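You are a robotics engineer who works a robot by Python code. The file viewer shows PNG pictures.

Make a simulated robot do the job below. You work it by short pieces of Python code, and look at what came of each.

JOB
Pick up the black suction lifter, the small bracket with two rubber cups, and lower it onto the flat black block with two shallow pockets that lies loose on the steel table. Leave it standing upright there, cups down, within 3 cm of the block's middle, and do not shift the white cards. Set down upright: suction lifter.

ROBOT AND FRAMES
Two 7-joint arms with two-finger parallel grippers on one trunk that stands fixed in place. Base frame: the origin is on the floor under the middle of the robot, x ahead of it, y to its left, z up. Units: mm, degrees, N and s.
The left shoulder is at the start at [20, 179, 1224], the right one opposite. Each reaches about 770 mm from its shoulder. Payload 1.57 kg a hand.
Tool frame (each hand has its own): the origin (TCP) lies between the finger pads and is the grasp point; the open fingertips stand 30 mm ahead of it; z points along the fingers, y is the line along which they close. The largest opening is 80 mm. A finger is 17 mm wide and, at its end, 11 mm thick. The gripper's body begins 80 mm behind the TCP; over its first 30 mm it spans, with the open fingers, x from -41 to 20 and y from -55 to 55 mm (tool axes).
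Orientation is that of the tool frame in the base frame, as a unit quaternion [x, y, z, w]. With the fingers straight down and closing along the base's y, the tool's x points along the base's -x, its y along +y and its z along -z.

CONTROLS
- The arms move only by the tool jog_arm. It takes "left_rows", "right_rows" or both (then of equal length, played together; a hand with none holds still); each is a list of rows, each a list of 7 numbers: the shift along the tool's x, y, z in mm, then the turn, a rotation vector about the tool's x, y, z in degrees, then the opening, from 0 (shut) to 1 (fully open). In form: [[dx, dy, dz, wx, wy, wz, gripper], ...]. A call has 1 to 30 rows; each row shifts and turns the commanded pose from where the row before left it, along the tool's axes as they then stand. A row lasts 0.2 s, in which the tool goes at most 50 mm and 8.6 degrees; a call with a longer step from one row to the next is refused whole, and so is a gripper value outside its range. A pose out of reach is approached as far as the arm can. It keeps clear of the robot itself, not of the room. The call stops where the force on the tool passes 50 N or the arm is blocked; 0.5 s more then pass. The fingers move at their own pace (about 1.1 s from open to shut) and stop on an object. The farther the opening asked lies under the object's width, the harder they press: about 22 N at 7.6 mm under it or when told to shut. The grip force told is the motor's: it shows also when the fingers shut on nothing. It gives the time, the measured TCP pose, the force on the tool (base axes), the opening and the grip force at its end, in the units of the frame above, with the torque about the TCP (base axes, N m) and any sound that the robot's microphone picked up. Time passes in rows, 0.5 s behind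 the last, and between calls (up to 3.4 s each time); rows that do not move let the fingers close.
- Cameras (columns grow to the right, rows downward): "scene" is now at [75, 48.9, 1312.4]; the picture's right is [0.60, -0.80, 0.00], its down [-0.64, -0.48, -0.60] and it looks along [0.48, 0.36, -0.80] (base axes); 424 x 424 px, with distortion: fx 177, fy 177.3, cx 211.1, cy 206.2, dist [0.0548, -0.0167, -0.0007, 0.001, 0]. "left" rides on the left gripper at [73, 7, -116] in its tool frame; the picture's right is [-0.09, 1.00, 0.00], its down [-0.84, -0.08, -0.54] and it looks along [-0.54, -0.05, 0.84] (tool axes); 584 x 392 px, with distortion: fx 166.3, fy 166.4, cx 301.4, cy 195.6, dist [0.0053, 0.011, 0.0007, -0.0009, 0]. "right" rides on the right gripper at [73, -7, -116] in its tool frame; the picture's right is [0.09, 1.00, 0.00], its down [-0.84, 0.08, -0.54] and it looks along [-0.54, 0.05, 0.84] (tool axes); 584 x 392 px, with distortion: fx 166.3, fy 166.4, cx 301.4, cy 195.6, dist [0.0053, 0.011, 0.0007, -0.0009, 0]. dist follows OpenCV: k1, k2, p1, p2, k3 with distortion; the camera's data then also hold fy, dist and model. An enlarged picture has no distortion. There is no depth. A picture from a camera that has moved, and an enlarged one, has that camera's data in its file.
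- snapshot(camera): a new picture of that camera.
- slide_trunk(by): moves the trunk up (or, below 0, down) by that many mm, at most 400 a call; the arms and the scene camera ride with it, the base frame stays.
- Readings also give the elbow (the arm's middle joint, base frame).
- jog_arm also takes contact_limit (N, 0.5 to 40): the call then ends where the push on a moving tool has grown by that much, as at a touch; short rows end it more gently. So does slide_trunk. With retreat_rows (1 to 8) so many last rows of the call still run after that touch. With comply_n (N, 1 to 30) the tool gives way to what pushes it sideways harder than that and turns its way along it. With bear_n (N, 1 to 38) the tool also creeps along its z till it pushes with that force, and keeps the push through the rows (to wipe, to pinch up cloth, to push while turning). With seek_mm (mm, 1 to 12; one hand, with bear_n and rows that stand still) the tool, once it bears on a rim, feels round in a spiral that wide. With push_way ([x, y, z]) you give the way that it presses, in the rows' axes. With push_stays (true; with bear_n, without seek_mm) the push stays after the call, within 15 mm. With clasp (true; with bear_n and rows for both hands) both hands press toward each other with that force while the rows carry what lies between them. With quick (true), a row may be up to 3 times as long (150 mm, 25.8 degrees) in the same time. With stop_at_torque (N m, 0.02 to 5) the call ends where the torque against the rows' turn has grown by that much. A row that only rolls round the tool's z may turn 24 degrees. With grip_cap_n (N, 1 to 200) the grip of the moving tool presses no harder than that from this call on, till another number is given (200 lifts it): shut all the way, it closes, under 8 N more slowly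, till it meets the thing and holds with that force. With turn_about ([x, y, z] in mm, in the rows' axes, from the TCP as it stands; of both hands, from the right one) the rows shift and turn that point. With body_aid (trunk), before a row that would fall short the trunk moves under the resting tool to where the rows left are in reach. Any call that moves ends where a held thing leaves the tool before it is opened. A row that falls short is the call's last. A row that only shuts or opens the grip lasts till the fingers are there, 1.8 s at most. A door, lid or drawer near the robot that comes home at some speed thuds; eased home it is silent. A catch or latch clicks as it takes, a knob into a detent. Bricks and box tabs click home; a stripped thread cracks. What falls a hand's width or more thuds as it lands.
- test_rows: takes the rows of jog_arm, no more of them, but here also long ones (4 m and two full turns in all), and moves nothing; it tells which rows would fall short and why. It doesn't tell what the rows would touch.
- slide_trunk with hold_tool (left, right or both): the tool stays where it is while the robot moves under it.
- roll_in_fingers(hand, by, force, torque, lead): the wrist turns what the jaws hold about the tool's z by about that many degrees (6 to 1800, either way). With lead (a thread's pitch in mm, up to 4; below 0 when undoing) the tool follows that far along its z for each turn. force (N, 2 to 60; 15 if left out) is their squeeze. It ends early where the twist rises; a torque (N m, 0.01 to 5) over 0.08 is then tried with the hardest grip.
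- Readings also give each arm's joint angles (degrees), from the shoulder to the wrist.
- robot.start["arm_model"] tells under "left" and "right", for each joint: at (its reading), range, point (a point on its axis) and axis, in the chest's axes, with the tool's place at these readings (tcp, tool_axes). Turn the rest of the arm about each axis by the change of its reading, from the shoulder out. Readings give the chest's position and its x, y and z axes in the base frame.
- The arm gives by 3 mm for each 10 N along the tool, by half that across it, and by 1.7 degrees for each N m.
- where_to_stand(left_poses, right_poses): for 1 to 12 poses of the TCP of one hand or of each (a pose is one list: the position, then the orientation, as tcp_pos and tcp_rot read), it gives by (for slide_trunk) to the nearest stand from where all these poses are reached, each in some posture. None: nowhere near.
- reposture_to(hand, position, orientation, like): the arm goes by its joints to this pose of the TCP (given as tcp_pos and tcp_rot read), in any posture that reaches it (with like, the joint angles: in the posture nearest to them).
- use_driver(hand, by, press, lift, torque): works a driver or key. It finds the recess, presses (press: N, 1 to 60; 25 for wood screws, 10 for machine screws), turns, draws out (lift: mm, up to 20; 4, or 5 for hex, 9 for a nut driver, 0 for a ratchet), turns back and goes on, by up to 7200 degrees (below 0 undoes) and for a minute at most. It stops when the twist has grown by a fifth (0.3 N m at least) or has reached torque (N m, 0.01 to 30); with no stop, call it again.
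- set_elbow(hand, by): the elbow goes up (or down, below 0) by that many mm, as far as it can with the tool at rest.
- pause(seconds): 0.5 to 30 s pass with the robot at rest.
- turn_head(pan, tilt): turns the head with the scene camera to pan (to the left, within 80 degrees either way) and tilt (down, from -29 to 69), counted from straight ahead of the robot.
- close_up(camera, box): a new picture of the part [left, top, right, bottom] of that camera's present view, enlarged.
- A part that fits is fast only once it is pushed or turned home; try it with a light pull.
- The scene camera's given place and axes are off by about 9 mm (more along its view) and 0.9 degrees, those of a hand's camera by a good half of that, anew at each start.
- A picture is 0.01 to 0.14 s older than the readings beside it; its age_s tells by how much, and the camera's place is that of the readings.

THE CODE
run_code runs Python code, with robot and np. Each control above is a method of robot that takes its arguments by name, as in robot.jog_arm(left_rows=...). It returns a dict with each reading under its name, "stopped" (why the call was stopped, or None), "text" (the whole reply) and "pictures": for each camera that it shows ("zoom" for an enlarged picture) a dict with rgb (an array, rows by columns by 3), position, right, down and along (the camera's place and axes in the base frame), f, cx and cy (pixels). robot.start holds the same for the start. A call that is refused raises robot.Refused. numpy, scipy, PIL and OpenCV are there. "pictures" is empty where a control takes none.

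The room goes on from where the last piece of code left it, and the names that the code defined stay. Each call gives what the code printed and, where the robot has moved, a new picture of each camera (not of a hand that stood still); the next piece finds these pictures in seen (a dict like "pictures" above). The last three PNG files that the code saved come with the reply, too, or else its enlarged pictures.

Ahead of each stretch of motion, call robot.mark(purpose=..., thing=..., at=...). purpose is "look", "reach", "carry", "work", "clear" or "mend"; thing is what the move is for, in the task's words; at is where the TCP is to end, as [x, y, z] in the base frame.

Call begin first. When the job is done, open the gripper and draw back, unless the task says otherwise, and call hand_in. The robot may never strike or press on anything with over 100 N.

Request:
begin()

```text
The code runs in /workdir/runs/start0.
time: 0.0
left_tcp_pos: [280.0, 385.1, 1010.8]
left_tcp_rot: [-0.001, 1.0, 0.0, 0.0]
left_contact_force: [0.1, -0.5, -0.5]
left_ft_torque: [0.0, 0.03, 0.03]
left_gripper_width: 79.9
left_finger_force: 0.0
left_joint angles: [-17.5, 76.5, 26.1, 119.5, 82.5, -103.3, 23.6]
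left_elbow: [27.2, 465.4, 1164.2]
right_tcp_pos: [399.9, 12.7, 1067.8]
right_tcp_rot: [0.0, 1.0, 0.0, 0.001]
right_contact_force: [-0.4, 0.1, -0.6]
right_ft_torque: [0.01, 0.01, 0.02]
right_gripper_width: 80.0
right_finger_force: 0.1
right_joint angles: [84.6, 15.5, -72.5, 92.2, 85.2, -106.2, 75.2]
right_elbow: [304.8, -230.7, 1203.7]
trunk travel left (down, up): [-277.0, 293.0]
chest position: [0.3, -0.8, 1223.5]
chest axes: [[1.0, 0.0, 0.0], [0.0, 1.0, 0.0], [0.0, 0.0, 1.0]]
head pan, tilt: [37.0, 53.4]
at 0 s; pictures: scene, right, left
```

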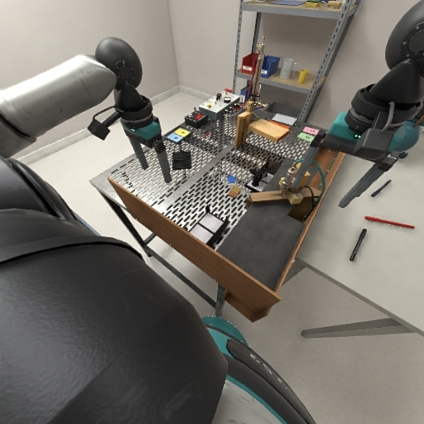

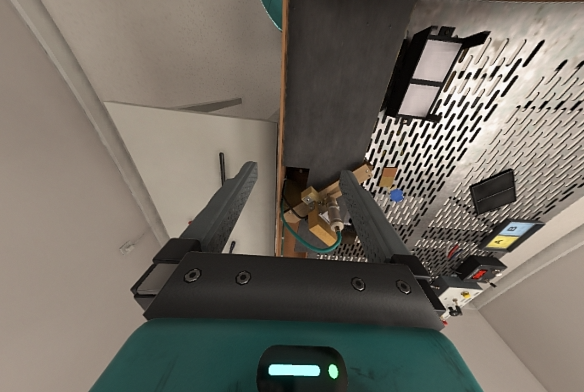

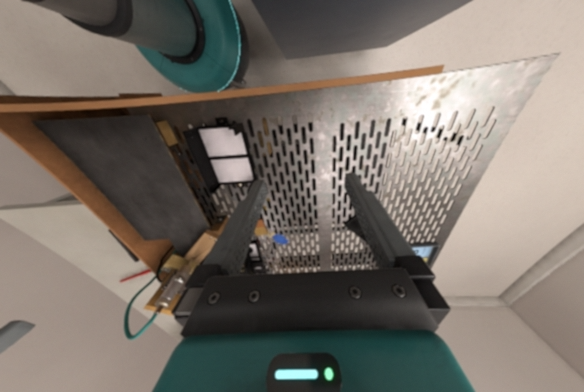

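```python
from PIL import Image
import numpy as np
print(robot.start.keys())
print(robot.start['arm_model'])
for k,v in robot.start['pictures'].items():
    print(k,{a:b for a,b in v.items() if a!='rgb'})
r=robot.close_up(camera='scene',box=[150,90,340,280])
print(r['text'])
z1=r['pictures']['zoom']
print({a:b for a,b in z1.items() if a!='rgb'}, z1['rgb'].shape)
r=robot.close_up(camera='scene',box=[220,135,300,215])
z2=r['pictures']['zoom']
```

```text
dict_keys(['stopped', 'text', 'time', 'left_tcp_pos', 'left_tcp_rot', 'left_contact_force', 'left_ft_torque', 'left_gripper_width', 'left_finger_force', 'left_joint angles', 'left_elbow', 'right_tcp_pos', 'right_tcp_rot', 'right_contact_force', 'right_ft_torque', 'right_gripper_width', 'right_finger_force', 'right_joint angles', 'right_elbow', 'trunk travel left (down, up)', 'chest position', 'chest axes', 'head pan, tilt', 'pictures', 'arm_model'])
{'left': {'at': [-17.49, 76.45, 26.07, 119.52, 82.51, -103.28, 23.57], 'range': [[-66.0, 170.0], [-23.0, 147.0], [-147.0, 147.0], [2.0, 144.0], [-164.0, 164.0], [-115.0, 115.0], [-172.0, 172.0]], 'point': [[20.0, 113.2, 0.0], [20.0, 179.2, 0.0], [13.8, 264.1, -19.5], [27.4, 465.2, -61.2], [116.1, 457.1, -45.0], [279.1, 385.9, -3.0], [279.1, 385.9, -58.0]], 'axis': [[0.0, -1.0, 0.0], [0.9538, 0.0, -0.3006], [0.0704, -0.9722, 0.2234], [0.1567, -0.2104, -0.965], [-0.8919, 0.3895, -0.2297], [-0.4001, -0.9165, -0.0001], [0.0, -0.0001, 1.0]], 'slides': [False, False, False, False, False, False, False], 'tcp': [279.2, 386.0, -213.0], 'tool_axes': [[-1.0, 0.0004, 0.0], [0.0004, 1.0, 0.0001], [0.0, 0.0001, -1.0]]}, 'right': {'at': [84.6, 15.47, -72.47, 92.25, 85.23, -106.21, 75.25], 'range': [[-66.0, 170.0], [-23.0, 147.0], [-147.0, 147.0], [2.0, 144.0], [-164.0, 164.0], [-115.0, 115.0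], [-172.0, 172.0]], 'point': [[20.0, -113.2, 0.0], [20.0, -179.2, 0.0], [103.8, -202.5, -7.9], [307.4, -230.9, -18.6], [355.8, -157.5, 3.1], [400.4, 12.2, 54.2], [400.4, 12.2, -0.8]], 'axis': [[0.0, -1.0, 0.0], [-0.0942, 0.0, -0.9956], [0.9595, -0.2668, -0.0907], [0.0098, -0.2902, 0.9569], [0.2438, 0.9288, 0.2792], [0.9672, -0.2539, 0.0], [0.0, 0.0, -1.0]], 'slides': [False, False, False, False, False, False, False], 'tcp': [400.4, 12.2, -155.8], 'tool_axes': [[-1.0, -0.0007, 0.0], [-0.0007, 1.0, 0.0], [0.0, 0.0, -1.0]]}}
scene {'position': array([  75. ,   48.9, 1312.4]), 'right': array([ 0.6018, -0.7987,  0.    ]), 'down': array([-0.641 , -0.483 , -0.5965]), 'along': array([ 0.4764,  0.3589, -0.8026]), 'f': 177.0, 'cx': 211.1, 'cy': 206.2, 'fy': 177.3, 'dist': array([ 0.0548, -0.0167, -0.0007,  0.001 ,  0.    ]), 'model': 'radial', 'age_s': 0.037}
right {'position': array([ 326.7,    4.8, 1184.2]), 'right': array([-0.0937,  0.9956,  0.    ]), 'down': array([0.8367, 0.0788, 0.5419]), 'along': array([ 0.5396,  0.0508, -0.8405]), 'f': 166.3, 'cx': 301.4, 'cy': 195.6, 'fy': 166.4, 'dist': array([ 0.0053,  0.011 ,  0.0007, -0.0009,  0.    ]), 'model': 'radial', 'age_s': 0.032}
left {'position': array([ 206.1,  393.5, 1126.3]), 'right': array([ 0.0906,  0.9959, -0.    ]), 'down': array([ 0.8367, -0.0761,  0.5423]), 'along': array([ 0.5401, -0.0491, -0.8402]), 'f': 166.3, 'cx': 301.4, 'cy': 195.6, 'fy': 166.4, 'dist': array([ 0.0053,  0.011 ,  0.0007, -0.0009,  0.    ]), 'model': 'radial', 'age_s': 0.02}
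2.28 times; it has an f, cx and cy of its own
{'position': array([  75. ,   48.9, 1312.4]), 'right': array([ 0.6018, -0.7987,  0.    ]), 'down': array([-0.641 , -0.483 , -0.5965]), 'along': array([ 0.4764,  0.3589, -0.8026]), 'f': 402.7, 'cx': 138.0, 'cy': 257.9, 'age_s': 0.037} (424, 424, 3)
at 0 s; pictures: 002_zoom.png, 003_zoom.png
```

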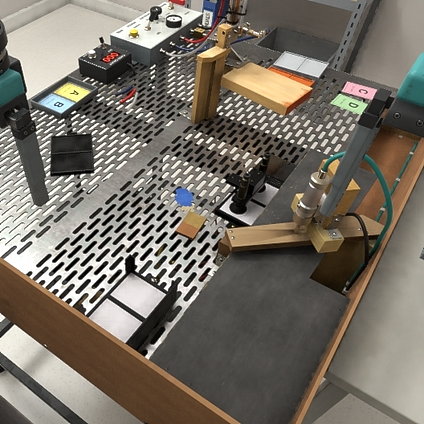

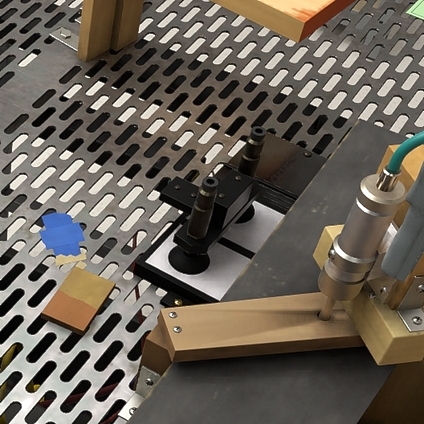

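```python
def zoom(cam,box,name=None,scale=2):
    r=robot.close_up(camera=cam,box=box)
    z=r['pictures']['zoom']
    if name:
        im=Image.fromarray(z['rgb']); im=im.resize((im.width*scale,im.height*scale),Image.LANCZOS); im.save(name)
    print(r['text'],z['f'],z['cx'],z['cy'],z['rgb'].shape)
    return z
zs1=zoom('scene',[238,152,284,198],'a.png')
zs2=zoom('scene',[160,138,206,184],'b.png')
zl1=zoom('left',[220,200,320,290],'c.png')
```

```text
9.29 times; it has an f, cx and cy of its own 1644.8 -247.6 499.4 (424, 424, 3)
9.26 times; it has an f, cx and cy of its own 1638.9 471.0 626.7 (424, 424, 3)
4.37 times; it has an f, cx and cy of its own 726.9 428.6 -19.3 (391, 584, 3)
at 0 s; pictures: a.png, b.png, c.png
```

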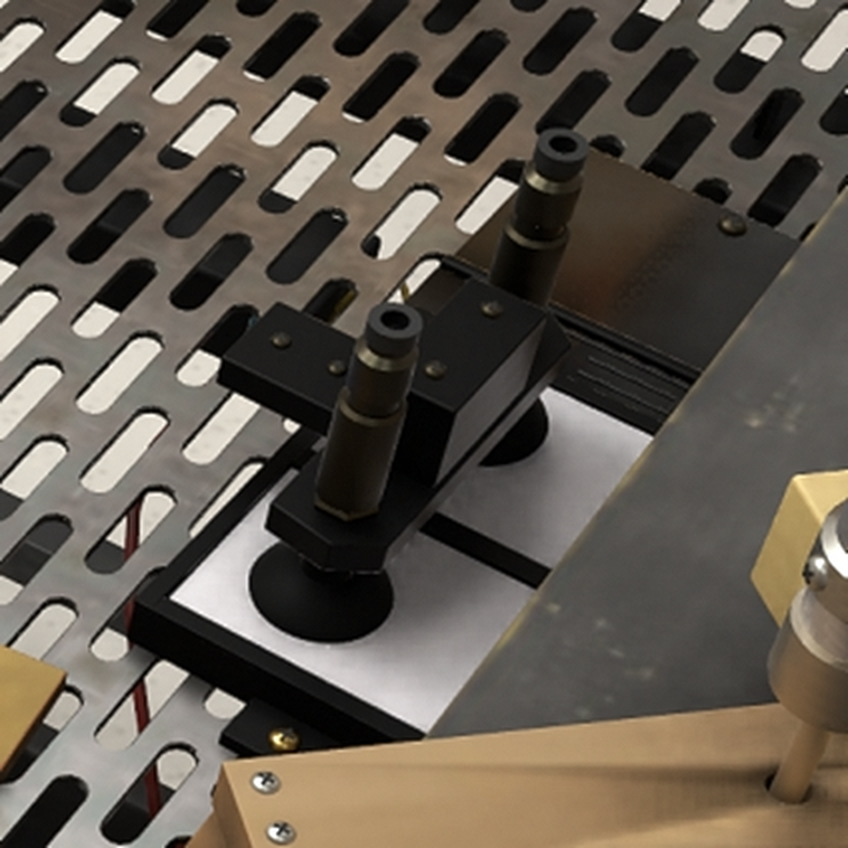

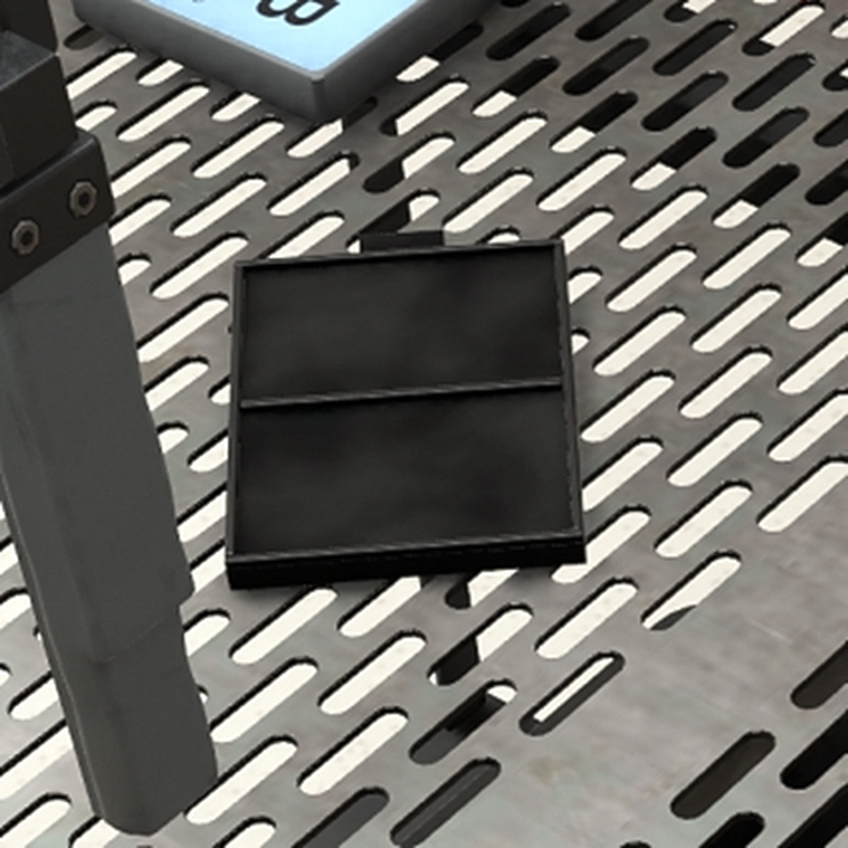

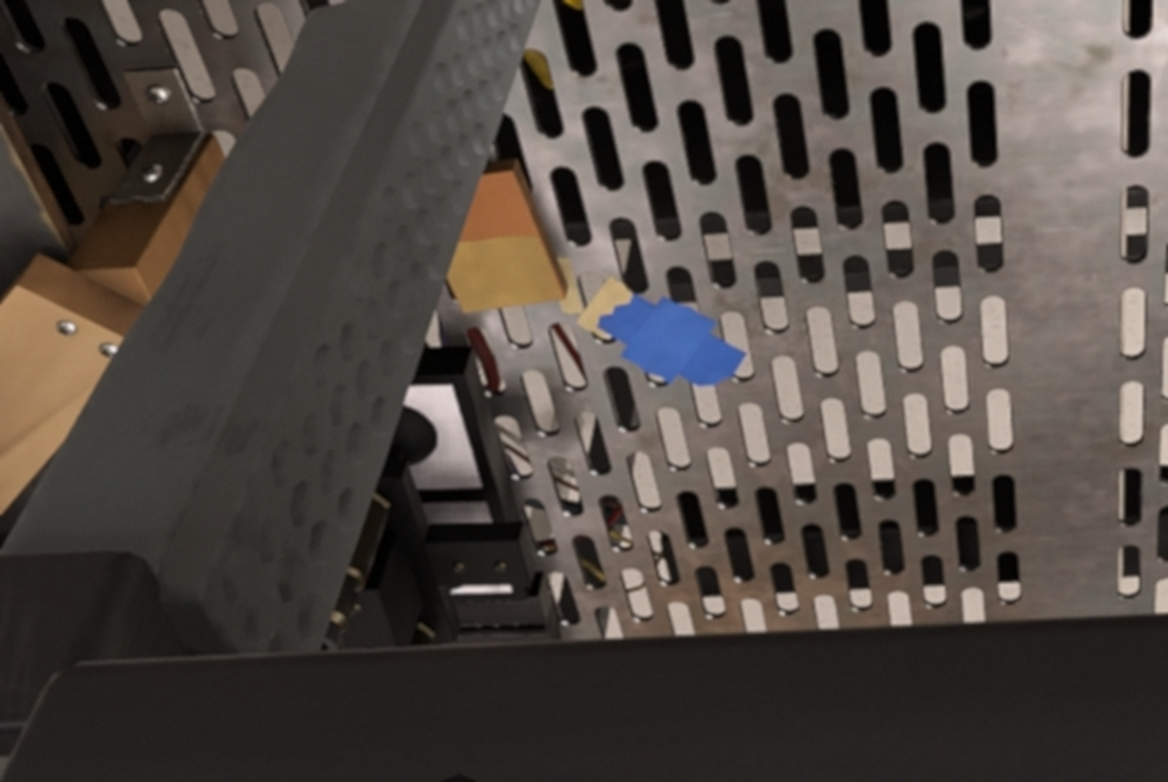

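```python
zr1=zoom('right',[350,150,440,270],'a.png')
zr2=zoom('right',[455,160,535,225],'b.png')
zr3=zoom('right',[370,15,500,130],'c.png')
```

```text
3.27 times; it has an f, cx and cy of its own 543.9 -12.6 148.9 (391, 584, 3)
6.09 times; it has an f, cx and cy of its own 1013.5 -854.2 214.9 (391, 584, 3)
3.47 times; it has an f, cx and cy of its own 577.3 -159.9 612.9 (391, 584, 3)
at 0 s; pictures: a.png, b.png, c.png
```

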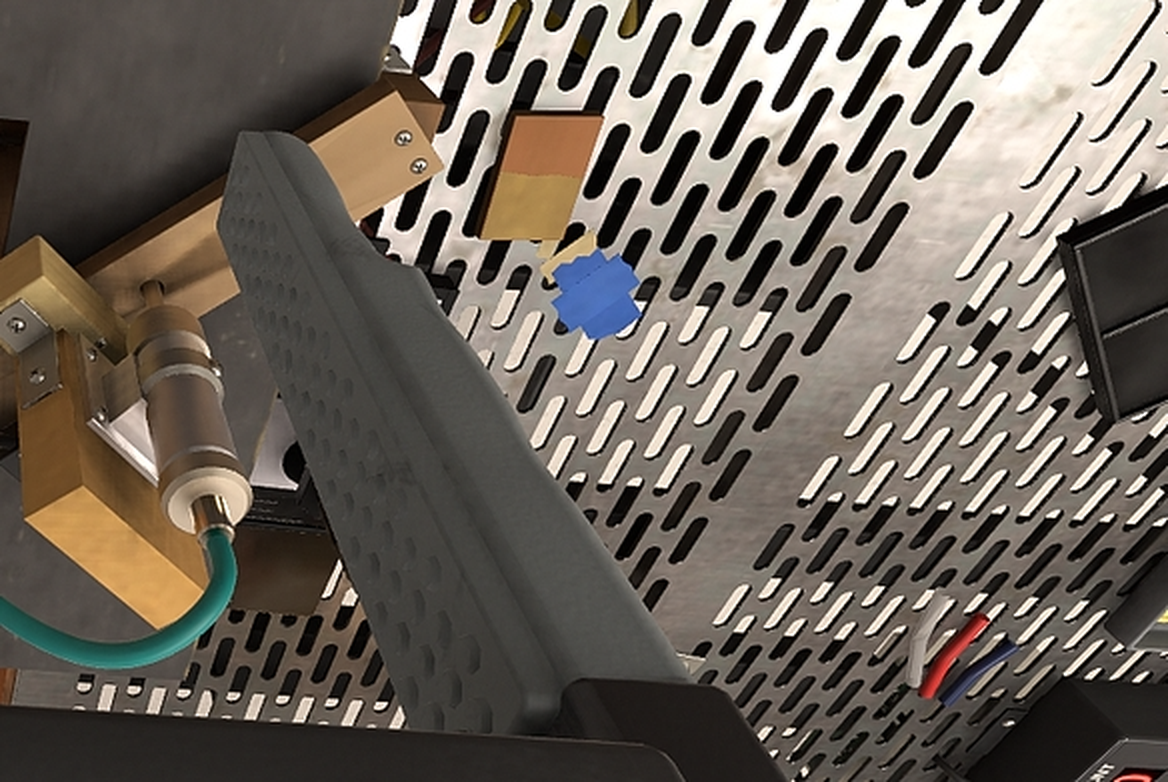

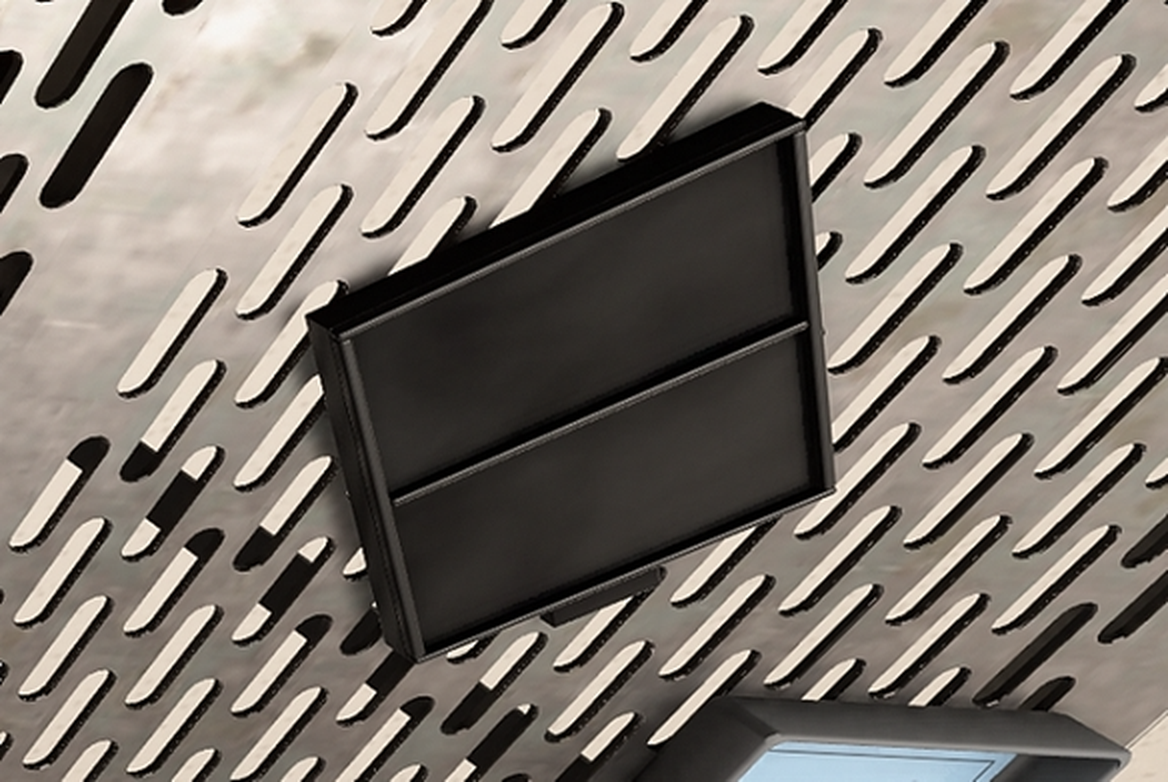

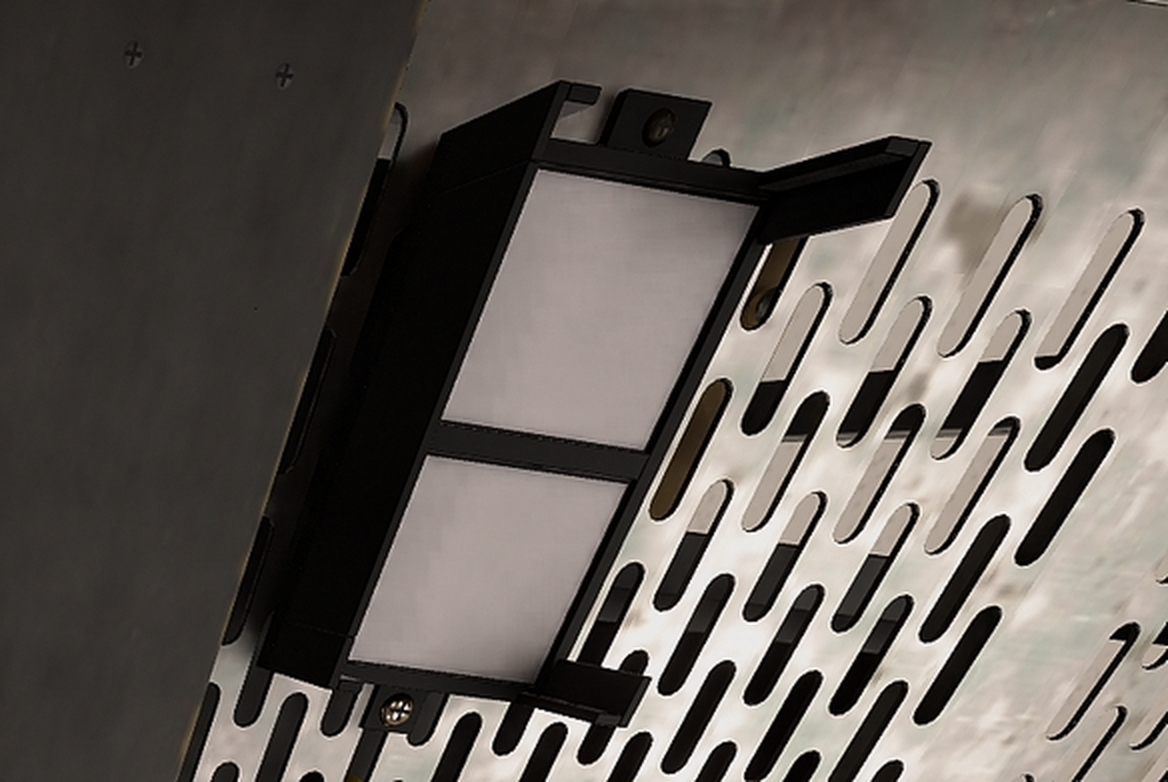

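```python
np.set_printoptions(precision=1,suppress=True)
def ray(z,u,v,s=2):
    u=(u+0.5)/s-0.5; v=(v+0.5)/s-0.5
    d=z['along']+z['right']*(u-z['cx'])/z['f']+z['down']*(v-z['cy'])/z.get('fy',z['f'])
    return np.array(z['position'],float),d/np.linalg.norm(d)
def tri(*rs):
    A=np.zeros((3,3));b=np.zeros(3)
    for p,d in rs:
        M=np.eye(3)-np.outer(d,d);A+=M;b+=M@p
    x=np.linalg.solve(A,b)
    return x,[round(float(np.linalg.norm(np.cross(x-p,d))),1) for p,d in rs]
def onz(r,h):
    p,d=r;return p+d*(h-p[2])/d[2]
def proj(z,P,s=2):
    q=np.array(P)-z['position']
    u=z['cx']+z['f']*(q@z['right'])/(q@z['along']); v=z['cy']+z.get('fy',z['f'])*(q@z['down'])/(q@z['along'])
    return np.array([(u+.5)*s-.5,(v+.5)*s-.5])
for a,b in [((235,262),(835,490)),((562,241),(417,662)),((584,535),(334,333)),((226,555),(804,122)),((585,561),(307,315)),((228,588),(764,101))]:
    print(tri(ray(zs2,*a),ray(zr2,*b)))
print('screws on the wooden bar')
print(tri(ray(zs1,265,781),ray(zr1,419,166),ray(zl1,108,349)))
print(tri(ray(zs1,281,831),ray(zr1,403,138),ray(zl1,67,328)))
print('blue',tri(ray(z2,62,234,1),ray(zr1,596,295),ray(zl1,672,340)))
print('wood corner',tri(ray(z2,76,266,1),ray(zr1,563,240),ray(zl1,564,300)))
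print('wood corner',tri(ray(z2,115,283,1),ray(zr1,481,238),ray(zl1,463,313)))
print('card corner',tri(ray(zs1,172,598),ray(zl1,452,384)))
print('cyl top', tri(ray(z2,384,187,1),ray(zr1,207,500)))
```

```text
(array([539.3, 629.6, 784.1]), [4.4, 4.4])
(array([600.4, 570.3, 780.7]), [4.3, 4.3])
(array([511.5, 486.1, 784. ]), [2.7, 2.7])
(array([451.5, 546. , 788.5]), [3.0, 3.0])
(array([511.3, 486.6, 775.8]), [2.8, 2.8])
(array([450.8, 547.1, 778.5]), [3.3, 3.3])
screws on the wooden bar
(array([473.7, 170.7, 856.6]), [4.9, 4.1, 7.0])
(array([465. , 162.6, 856.3]), [4.7, 4.6, 7.4])
blue (array([555.8, 299.6, 787.9]), [6.5, 3.0, 7.9])
wood corner (array([527.8, 270.1, 794.3]), [6.2, 2.9, 8.1])
wood corner (array([530.6, 237.1, 794. ]), [6.2, 3.7, 8.3])
card corner (array([555.1, 229.8, 803.6]), [6.2, 6.2])
cyl top (array([551.4,  98.2, 939.9]), [2.0, 2.0])
at 0 s; pictures: none, as the robot has not moved
```

```python
def save(z,name,scale=2,g=1.0):
    a=(255*(z['rgb']/255.)**g).astype(np.uint8)
    im=Image.fromarray(a); im=im.resize((im.width*scale,im.height*scale),Image.LANCZOS); im.save(name)
save(zs1,'a.png',3,0.5)
for h in (790,800):
    print(h,'cup near',onz(ray(zs1,321,590),h),onz(ray(zs1,249,585),h),onz(ray(zs1,394,596),h),'far right edge',onz(ray(zs1,549,422),h))
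    print('card',onz(ray(zs1,172,598),h),onz(ray(zs1,427,733),h),onz(ray(zs1,318,452),h),onz(ray(zs1,550,387),h),onz(ray(zs1,652,438),h))
zo=zoom('scene',[190,90,330,230],'b.png',3)
save(zl1,'c.png',2,0.5)
```

```text
790 cup near [580.9 207.4 790. ] [572.8 220.6 790. ] [588.9 193.8 790. ] far right edge [658.7 191.3 790. ]
card [559.3 232.1 790. ] [557.6 169.6 790. ] [618.5 228.6 790. ] [669.4 196.3 790. ] [668.  170.3 790. ]
800 cup near [571.2 204.3 800. ] [563.2 217.4 800. ] [579. 191. 800.] far right edge [647.5 188.6 800. ]
card [550.  228.6 800. ] [548.4 167.2 800. ] [608.1 225.2 800. ] [658.  193.5 800. ] [656.7 168.  800. ]
3.09 times; it has an f, cx and cy of its own 546.6 65.0 350.7 (424, 424, 3)
at 0 s; pictures: a.png, b.png, c.png
```

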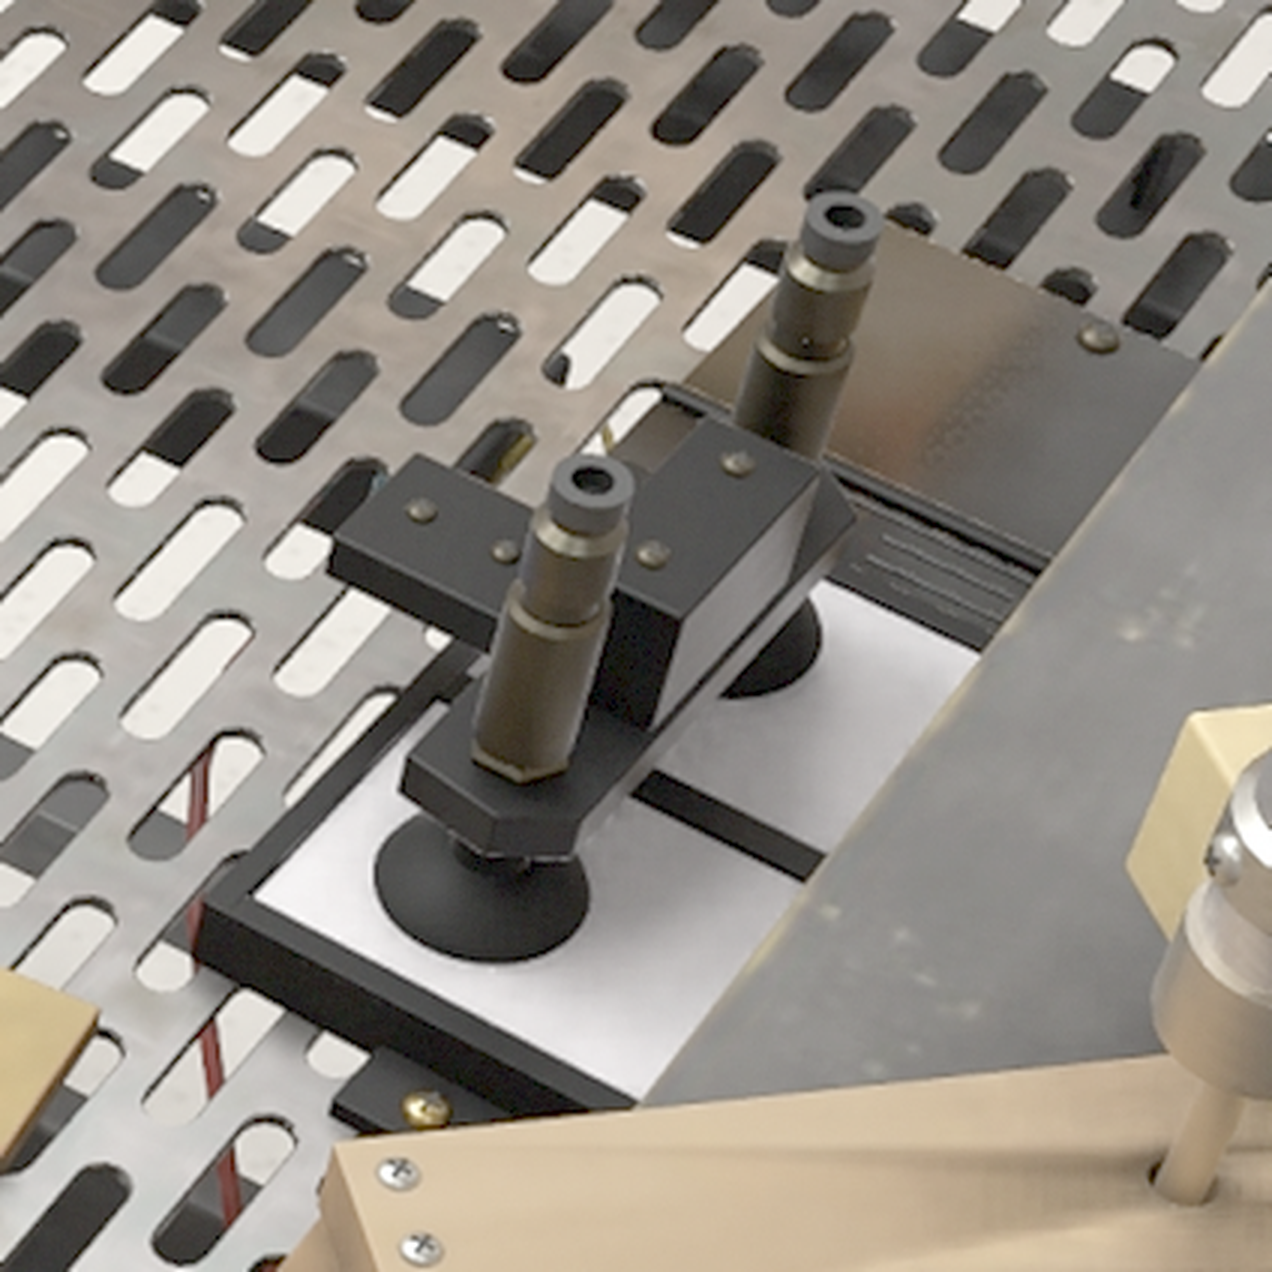

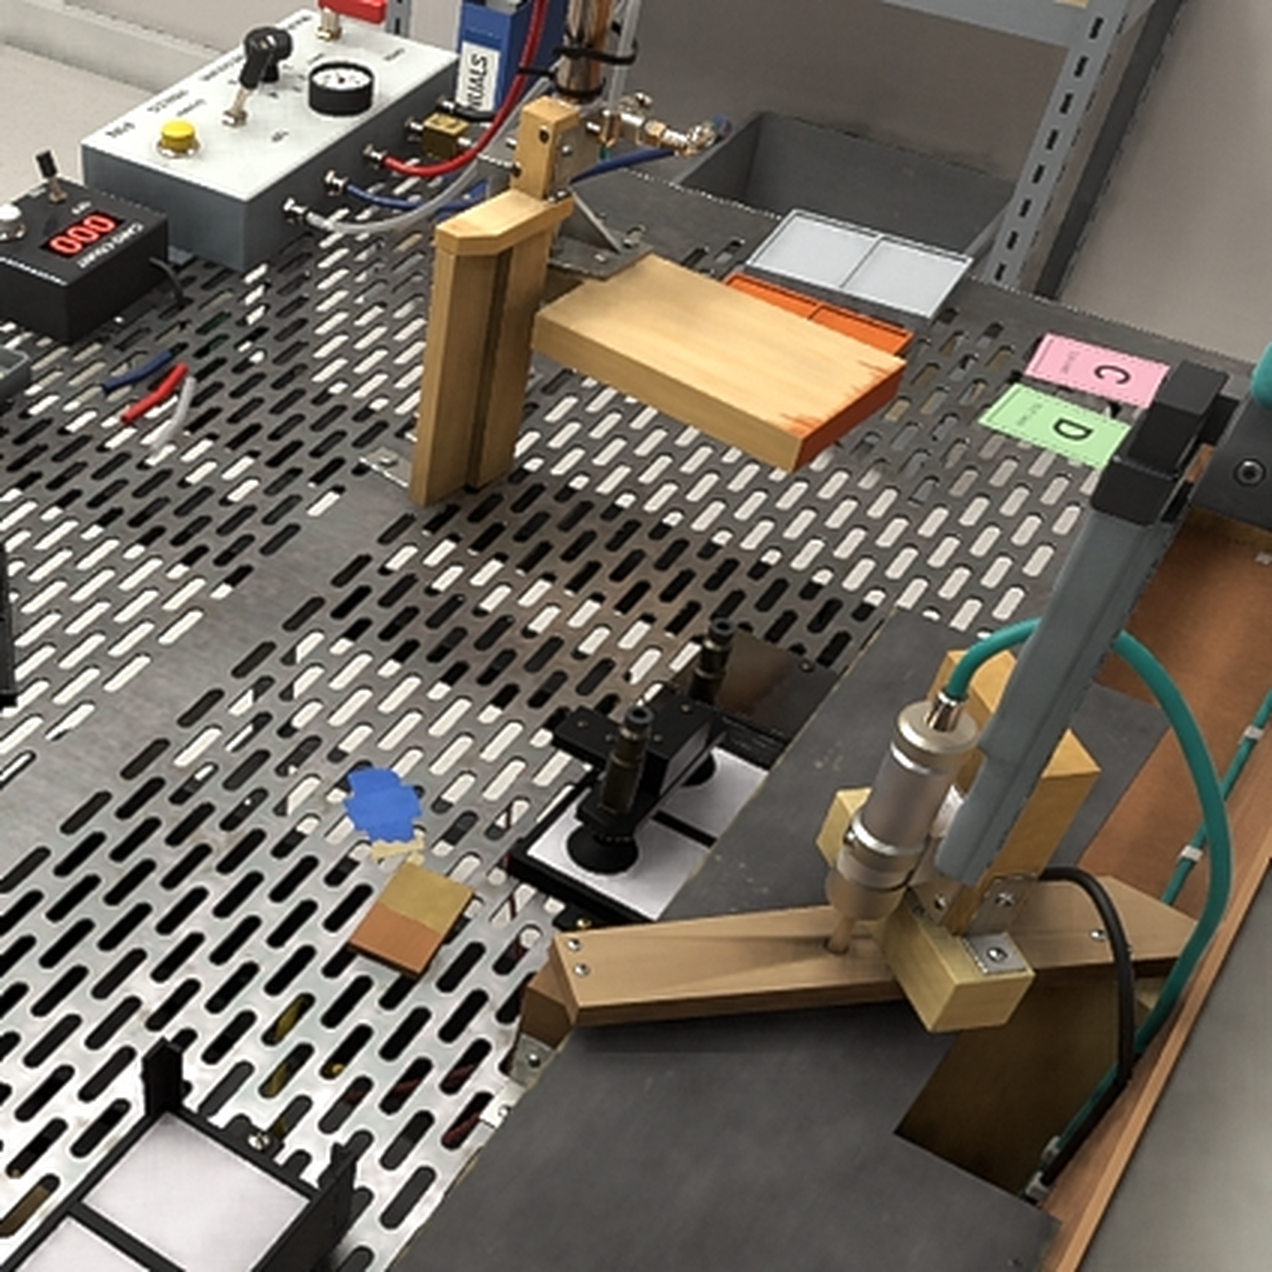

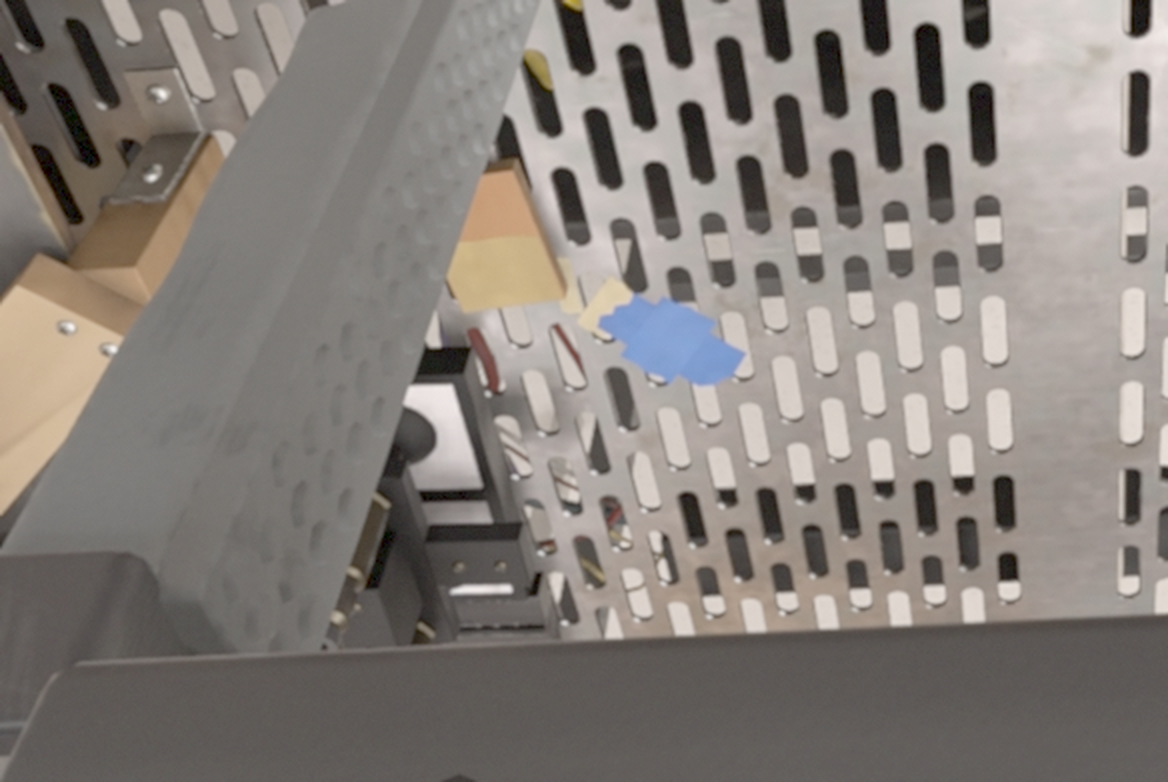

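```python
def onx(r,x):
    p,d=r;return p+d*(x-p[0])/d[0]
def ony(r,y):
    p,d=r;return p+d*(y-p[1])/d[1]
print('stem top near',onx(ray(zs1,591,480,3),571))
h=onx(ray(zs1,591,480,3),571)[2]
print('stem top far',onz(ray(zs1,843,215,3),h))
print('stem base',onx(ray(zs1,522,745,3),571))
hb=onx(ray(zs1,522,745,3),571)[2]
print('tab screws',tri(ray(zs1,421,511,3),ray(zl1,502,566)),tri(ray(zs1,505,551,3),ray(zl1,459,567)))
for n,p in dict(tab1=(331,535),tab2=(415,455),pl1=(405,757),pl2=(495,817),pl3=(578,820),pl4=(857,515),blkbase=(650,728)).items():
    print(n,onz(ray(zs1,*p,3),hb))
bb=onz(ray(zs1,650,728,3),hb)
t=onx(ray(zs1,680,617,3),bb[0]);print('blk top',t)
for n,p in dict(b2=(820,468),b3=(708,415)).items():
    print(n,onz(ray(zs1,*p,3),t[2]))
print('post base',onz(ray(zo,425,505,3),782),onz(ray(zo,512,470,3),782))
pb=onz(ray(zo,425,505,3),782)
print('post top',onx(ray(zo,452,240,3),pb[0]))
for hh in (860,880,900):
    print(hh,[onz(ray(zo,*p,3),hh) for p in [(537,315),(802,438),(905,362),(655,255)]])
zl2=zoom('left',[20,100,260,345],'a.png')
zl3=zoom('left',[170,105,290,200],'b.png')
zs3=zoom('scene',[178,190,242,254],'c.png',3)
```

```text
stem top near [571.  205.1 875.5]
stem top far [639.5 202.8 875.5]
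stem base [571.  204.2 828. ]
tab screws (array([608.4, 239.9, 832.8]), [6.4, 6.4]) (array([607.7, 226. , 833. ]), [6.2, 6.2])
tab1 [592.2 246.3 828. ]
tab2 [614.3 245.  828. ]
pl1 [559.2 216.  828. ]
pl2 [556.5 200.6 828. ]
pl3 [562.8 191.3 828. ]
pl4 [641.3 188.1 828. ]
blkbase [584.6 191.7 828. ]
blk top [584.6 192.3 848.4]
b2 [623.1 190.6 848.4]
b3 [623.6 208.1 848.4]
post base [756.2 408.4 782. ] [811.8 387.3 782. ]
post top [756.2 412.2 923.7]
860 [array([828.9, 396.4, 860. ]), array([809.1, 240.3, 860. ]), array([901.3, 227.1, 860. ]), array([920., 376., 860.])]
880 [array([795.6, 381. , 880. ]), array([776.6, 231.8, 880. ]), array([864.8, 219.2, 880. ]), array([882.6, 361.6, 880. ])]
900 [array([762.3, 365.6, 900. ]), array([744.2, 223.4, 900. ]), array([828.2, 211.4, 900. ]), array([845.3, 347.1, 900. ])]
1.62 times; it has an f, cx and cy of its own 268.6 496.1 153.8 (391, 584, 3)
4.13 times; it has an f, cx and cy of its own 686.8 584.1 373.2 (391, 584, 3)
6.63 times; it has an f, cx and cy of its own 1174.0 219.3 107.7 (424, 424, 3)
at 0 s; pictures: a.png, b.png, c.png
```

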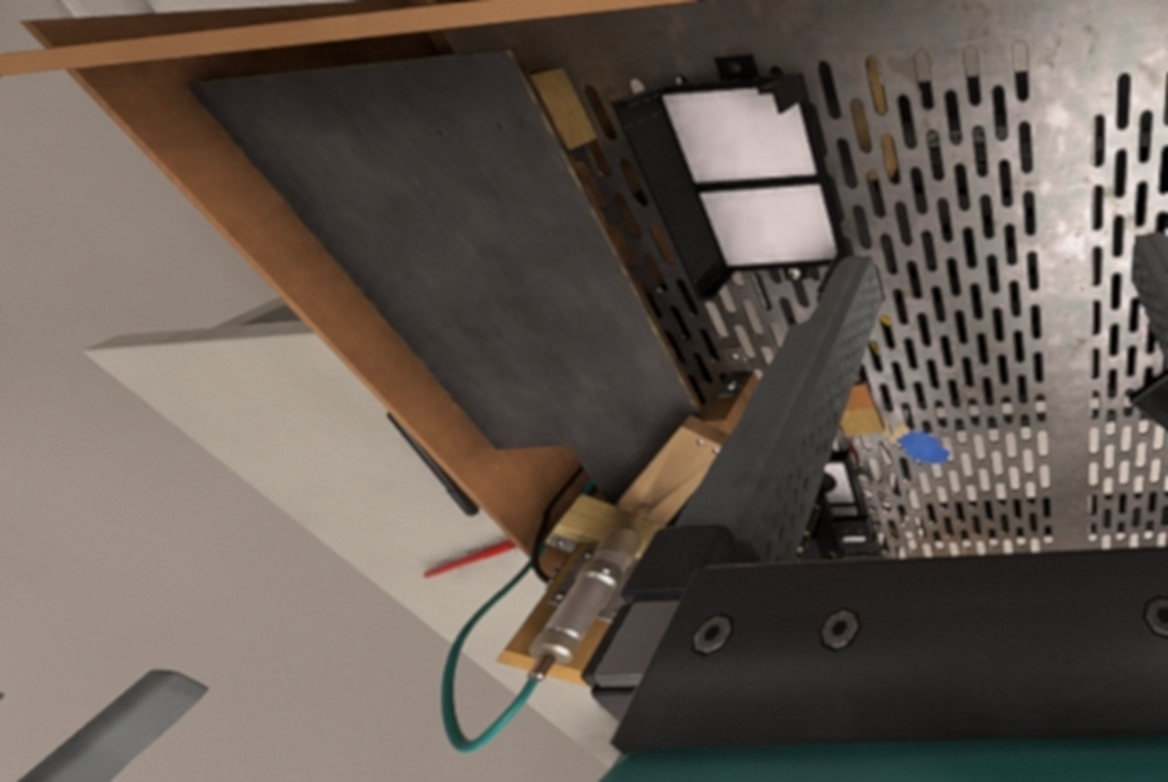

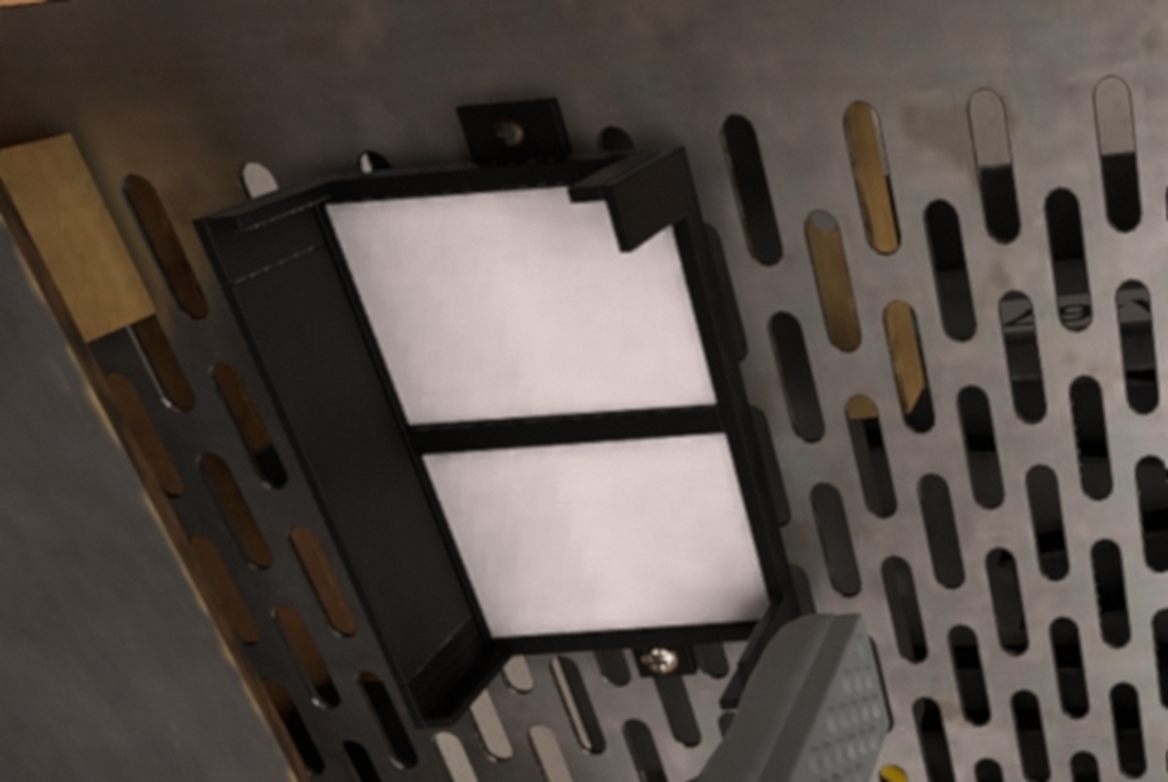

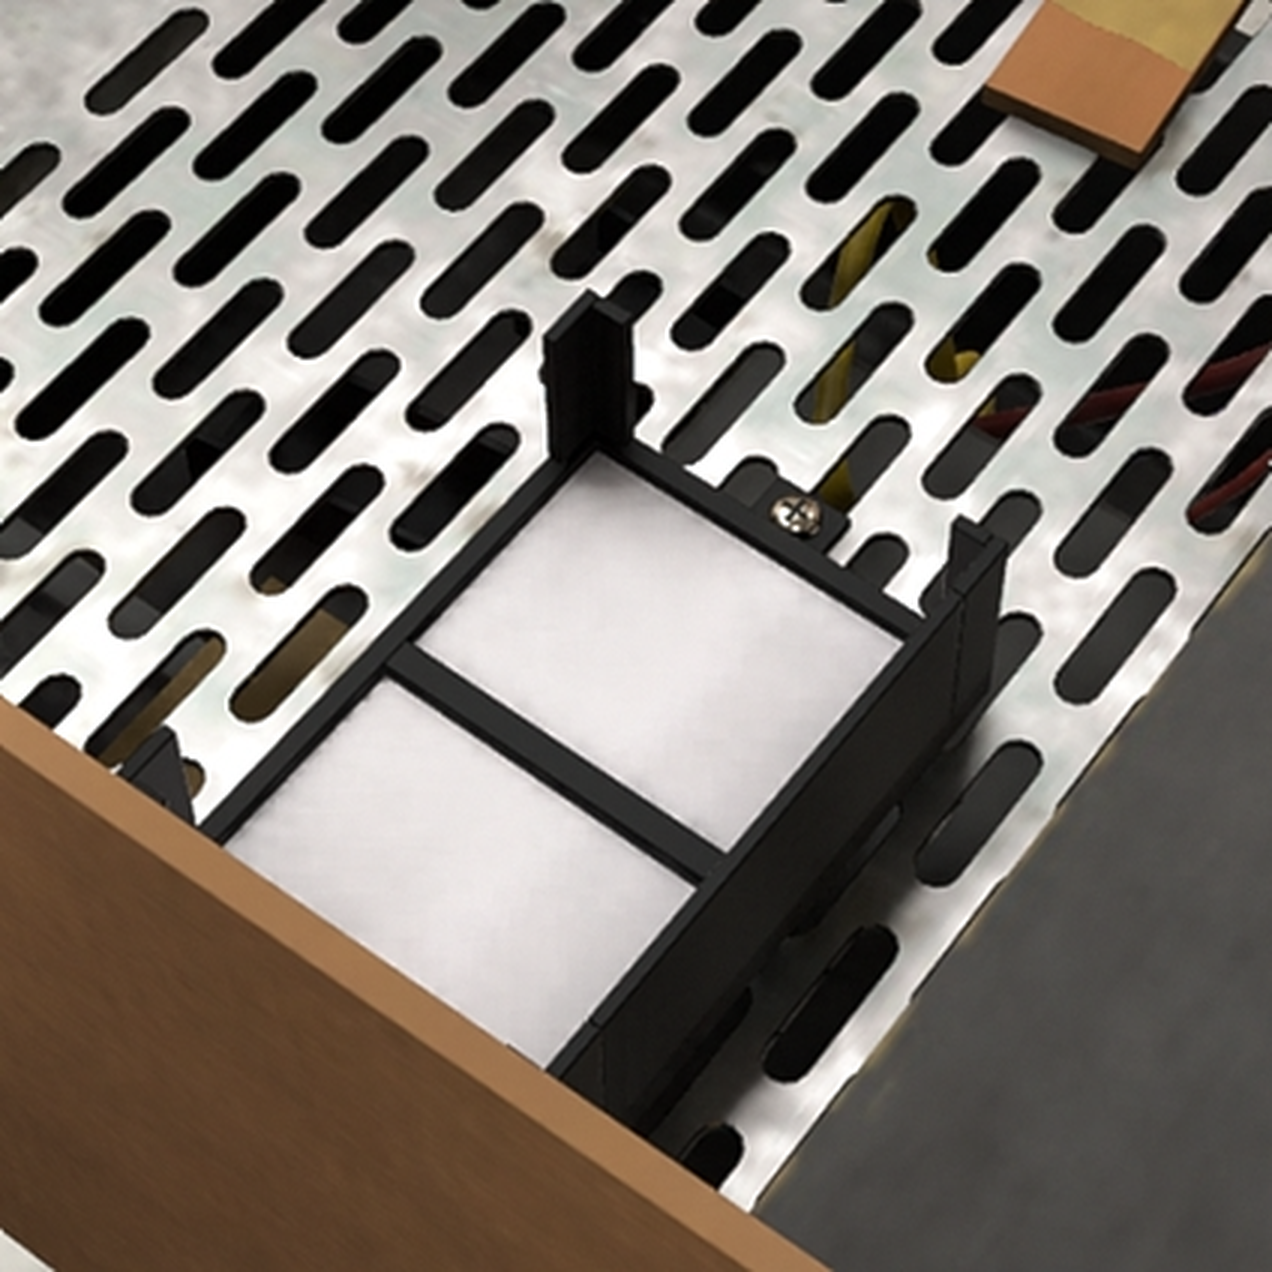

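```python
from scipy.spatial.transform import Rotation as R, Slerp
from scipy.optimize import least_squares
for z in (z1,z2,zs1,zs2,zs3,zo): z['cam']='scene'
for z in (zl1,zl2,zl3): z['cam']='left'
for z in (zr1,zr2,zr3): z['cam']='right'
obs={
'bFL':[(zs2,235,262,2),(zr2,835,490,2)],
'bFR':[(zs2,562,241,2),(zr2,417,662,2)],
'bNR':[(zs2,584,535,2),(zr2,334,333,2)],
'bNL':[(zs2,226,555,2),(zr2,804,122,2)],
'bNRb':[(zs2,585,561,2),(zr2,307,315,2)],
'bNLb':[(zs2,228,588,2),(zr2,764,101,2)],
's1':[(zs1,265,781,2),(zr1,419,166,2),(zl1,108,349,2)],
's2':[(zs1,281,831,2),(zr1,403,138,2),(zl1,67,328,2)],
'blue':[(z2,62,234,1),(zr1,596,295,2),(zl1,672,340,2)],
'w1':[(z2,76,266,1),(zr1,563,240,2),(zl1,564,300,2)],
'w2':[(z2,115,283,1),(zr1,481,238,2),(zl1,463,313,2)],
'cc':[(zs1,172,598,2),(zl1,452,384,2)],
'ts1':[(zs1,421,511,3),(zl1,502,566,2)],
'ts2':[(zs1,505,551,3),(zl1,459,567,2)],
'ms1':[(zs3,797,515,3),(zl3,658,660,2),(zr3,397,710,2)],
'ms2':[(zl3,508,132,2),(zr3,659,126,2)],
'mc':[(zs3,413,642,3),(zl3,724,433,2),(zr3,627,482,2)],
'mFR':[(zs3,1008,540,3),(zl3,418,727,2),(zr3,333,689,2)],
'mNL':[(zl3,683,147,2),(zr3,931,143,2)],
'mNR':[(zl3,195,220,2),(zr3,559,80,2)],
}
cams=['scene','left','right']
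cal={c:np.zeros(6) for c in cams}
def corr(z,e=None):
    e=cal[z['cam']] if e is None else e
    M=np.column_stack([z['right'],z['down'],z['along']])
    M2=M@R.from_rotvec(np.radians(e[3:])).as_matrix()
    o=dict(z);o['position']=z['position']+M@e[:3];o['right'],o['down'],o['along']=M2.T
    return o
def cray(z,u,v,s=2): return ray(corr(z),u,v,s)
def BA(obs):
    names=list(obs)
    X0=np.array([tri(*[ray(*o) for o in obs[n]])[0] for n in names])
    sig={'scene':np.array([4,4,7,.55,.55,.55]),'left':np.array([2.3,2.3,4,.3,.3,.3]),'right':np.array([2.3,2.3,4,.3,.3,.3])}
    def res(p):
        E={c:p[6*i:6*i+6] for i,c in enumerate(cams)};X=p[18:].reshape(-1,3);out=[E[c]/sig[c] for c in cams]
        for n,x in zip(names,X):
            for z,u,v,s in obs[n]:
                out.append((proj(corr(z,E[z['cam']]),x,s)-[u,v])/s/z['f']/0.0015)
        return np.concatenate(out)
    s=least_squares(res,np.r_[np.zeros(18),X0.ravel()],loss='soft_l1')
    for i,c in enumerate(cams): cal[c]=s.x[6*i:6*i+6];print(c,np.round(cal[c],2).tolist())
    P={}
    for n,x in zip(names,s.x[18:].reshape(-1,3)):
        P[n]=x;print(n,x,tri(*[cray(*o) for o in obs[n]])[1])
    return P
P=BA(obs)
def ori(yaw,lean):
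    return R.from_euler('z',yaw,degrees=True)*R.from_euler('y',180-lean,degrees=True)
print(ori(0,30).as_matrix().round(2).tolist())
for lean in (20,25,30,35):
    g=np.array([606,200,838])-30*ori(0,lean).as_matrix()[:,2]
    pl=np.array([525,558,826])-30*ori(44,lean).as_matrix()[:,2]
    print(lean,robot.where_to_stand(left_poses=[[*g,*ori(0,lean).as_quat()],[*pl,*ori(44,lean).as_quat()]])['text'])
```

```text
scene [2.53, 1.07, -6.04, 0.55, 0.36, 0.63]
left [-0.92, -2.55, -2.9, 0.31, -0.35, 0.13]
right [1.77, 2.92, 5.48, -0.21, 0.05, -0.04]
bFL [540.9 615.1 797.7] [0.1, 0.1]
bFR [598.  553.1 797.6] [0.3, 0.3]
bNR [512.7 474.  797.3] [0.1, 0.1]
bNL [455.8 536.4 798.6] [0.2, 0.2]
bNRb [512.5 474.4 789.5] [0.1, 0.1]
bNLb [455.2 537.5 789. ] [0.1, 0.1]
s1 [474.9 166.7 859.3] [0.3, 0.3, 0.2]
s2 [466.1 158.7 859.1] [0.3, 0.3, 0.1]
blue [558.2 295.7 790.1] [0.2, 0.0, 0.1]
w1 [529.8 266.4 796.8] [0.5, 0.4, 0.2]
w2 [532.3 233.2 796.7] [0.3, 0.1, 0.4]
cc [560.  223.9 801.3] [0.3, 0.3]
ts1 [616.5 233.5 829.5] [0.0, 0.0]
ts2 [615.4 219.4 829.9] [0.1, 0.1]
ms1 [371.4 233.5 795.1] [0.1, 0.2, 0.1]
ms2 [237.1 240.  795.4] [0.1, 0.1]
mc [308.5 270.4 798.2] [0.3, 0.2, 0.4]
mFR [363.4 188.6 837.4] [0.6, 0.3, 0.6]
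mNL [240.6 287.5 822.6] [0.2, 0.2]
mNR [242.4 189.9 836.4] [0.1, 0.1]
[[-0.87, 0.0, 0.5], [0.0, 1.0, 0.0], [-0.5, 0.0, -0.87]]
20 by: None
25 by: -200.0
30 by: -200.0
35 by: -200.0
at 0 s; pictures: scene
```

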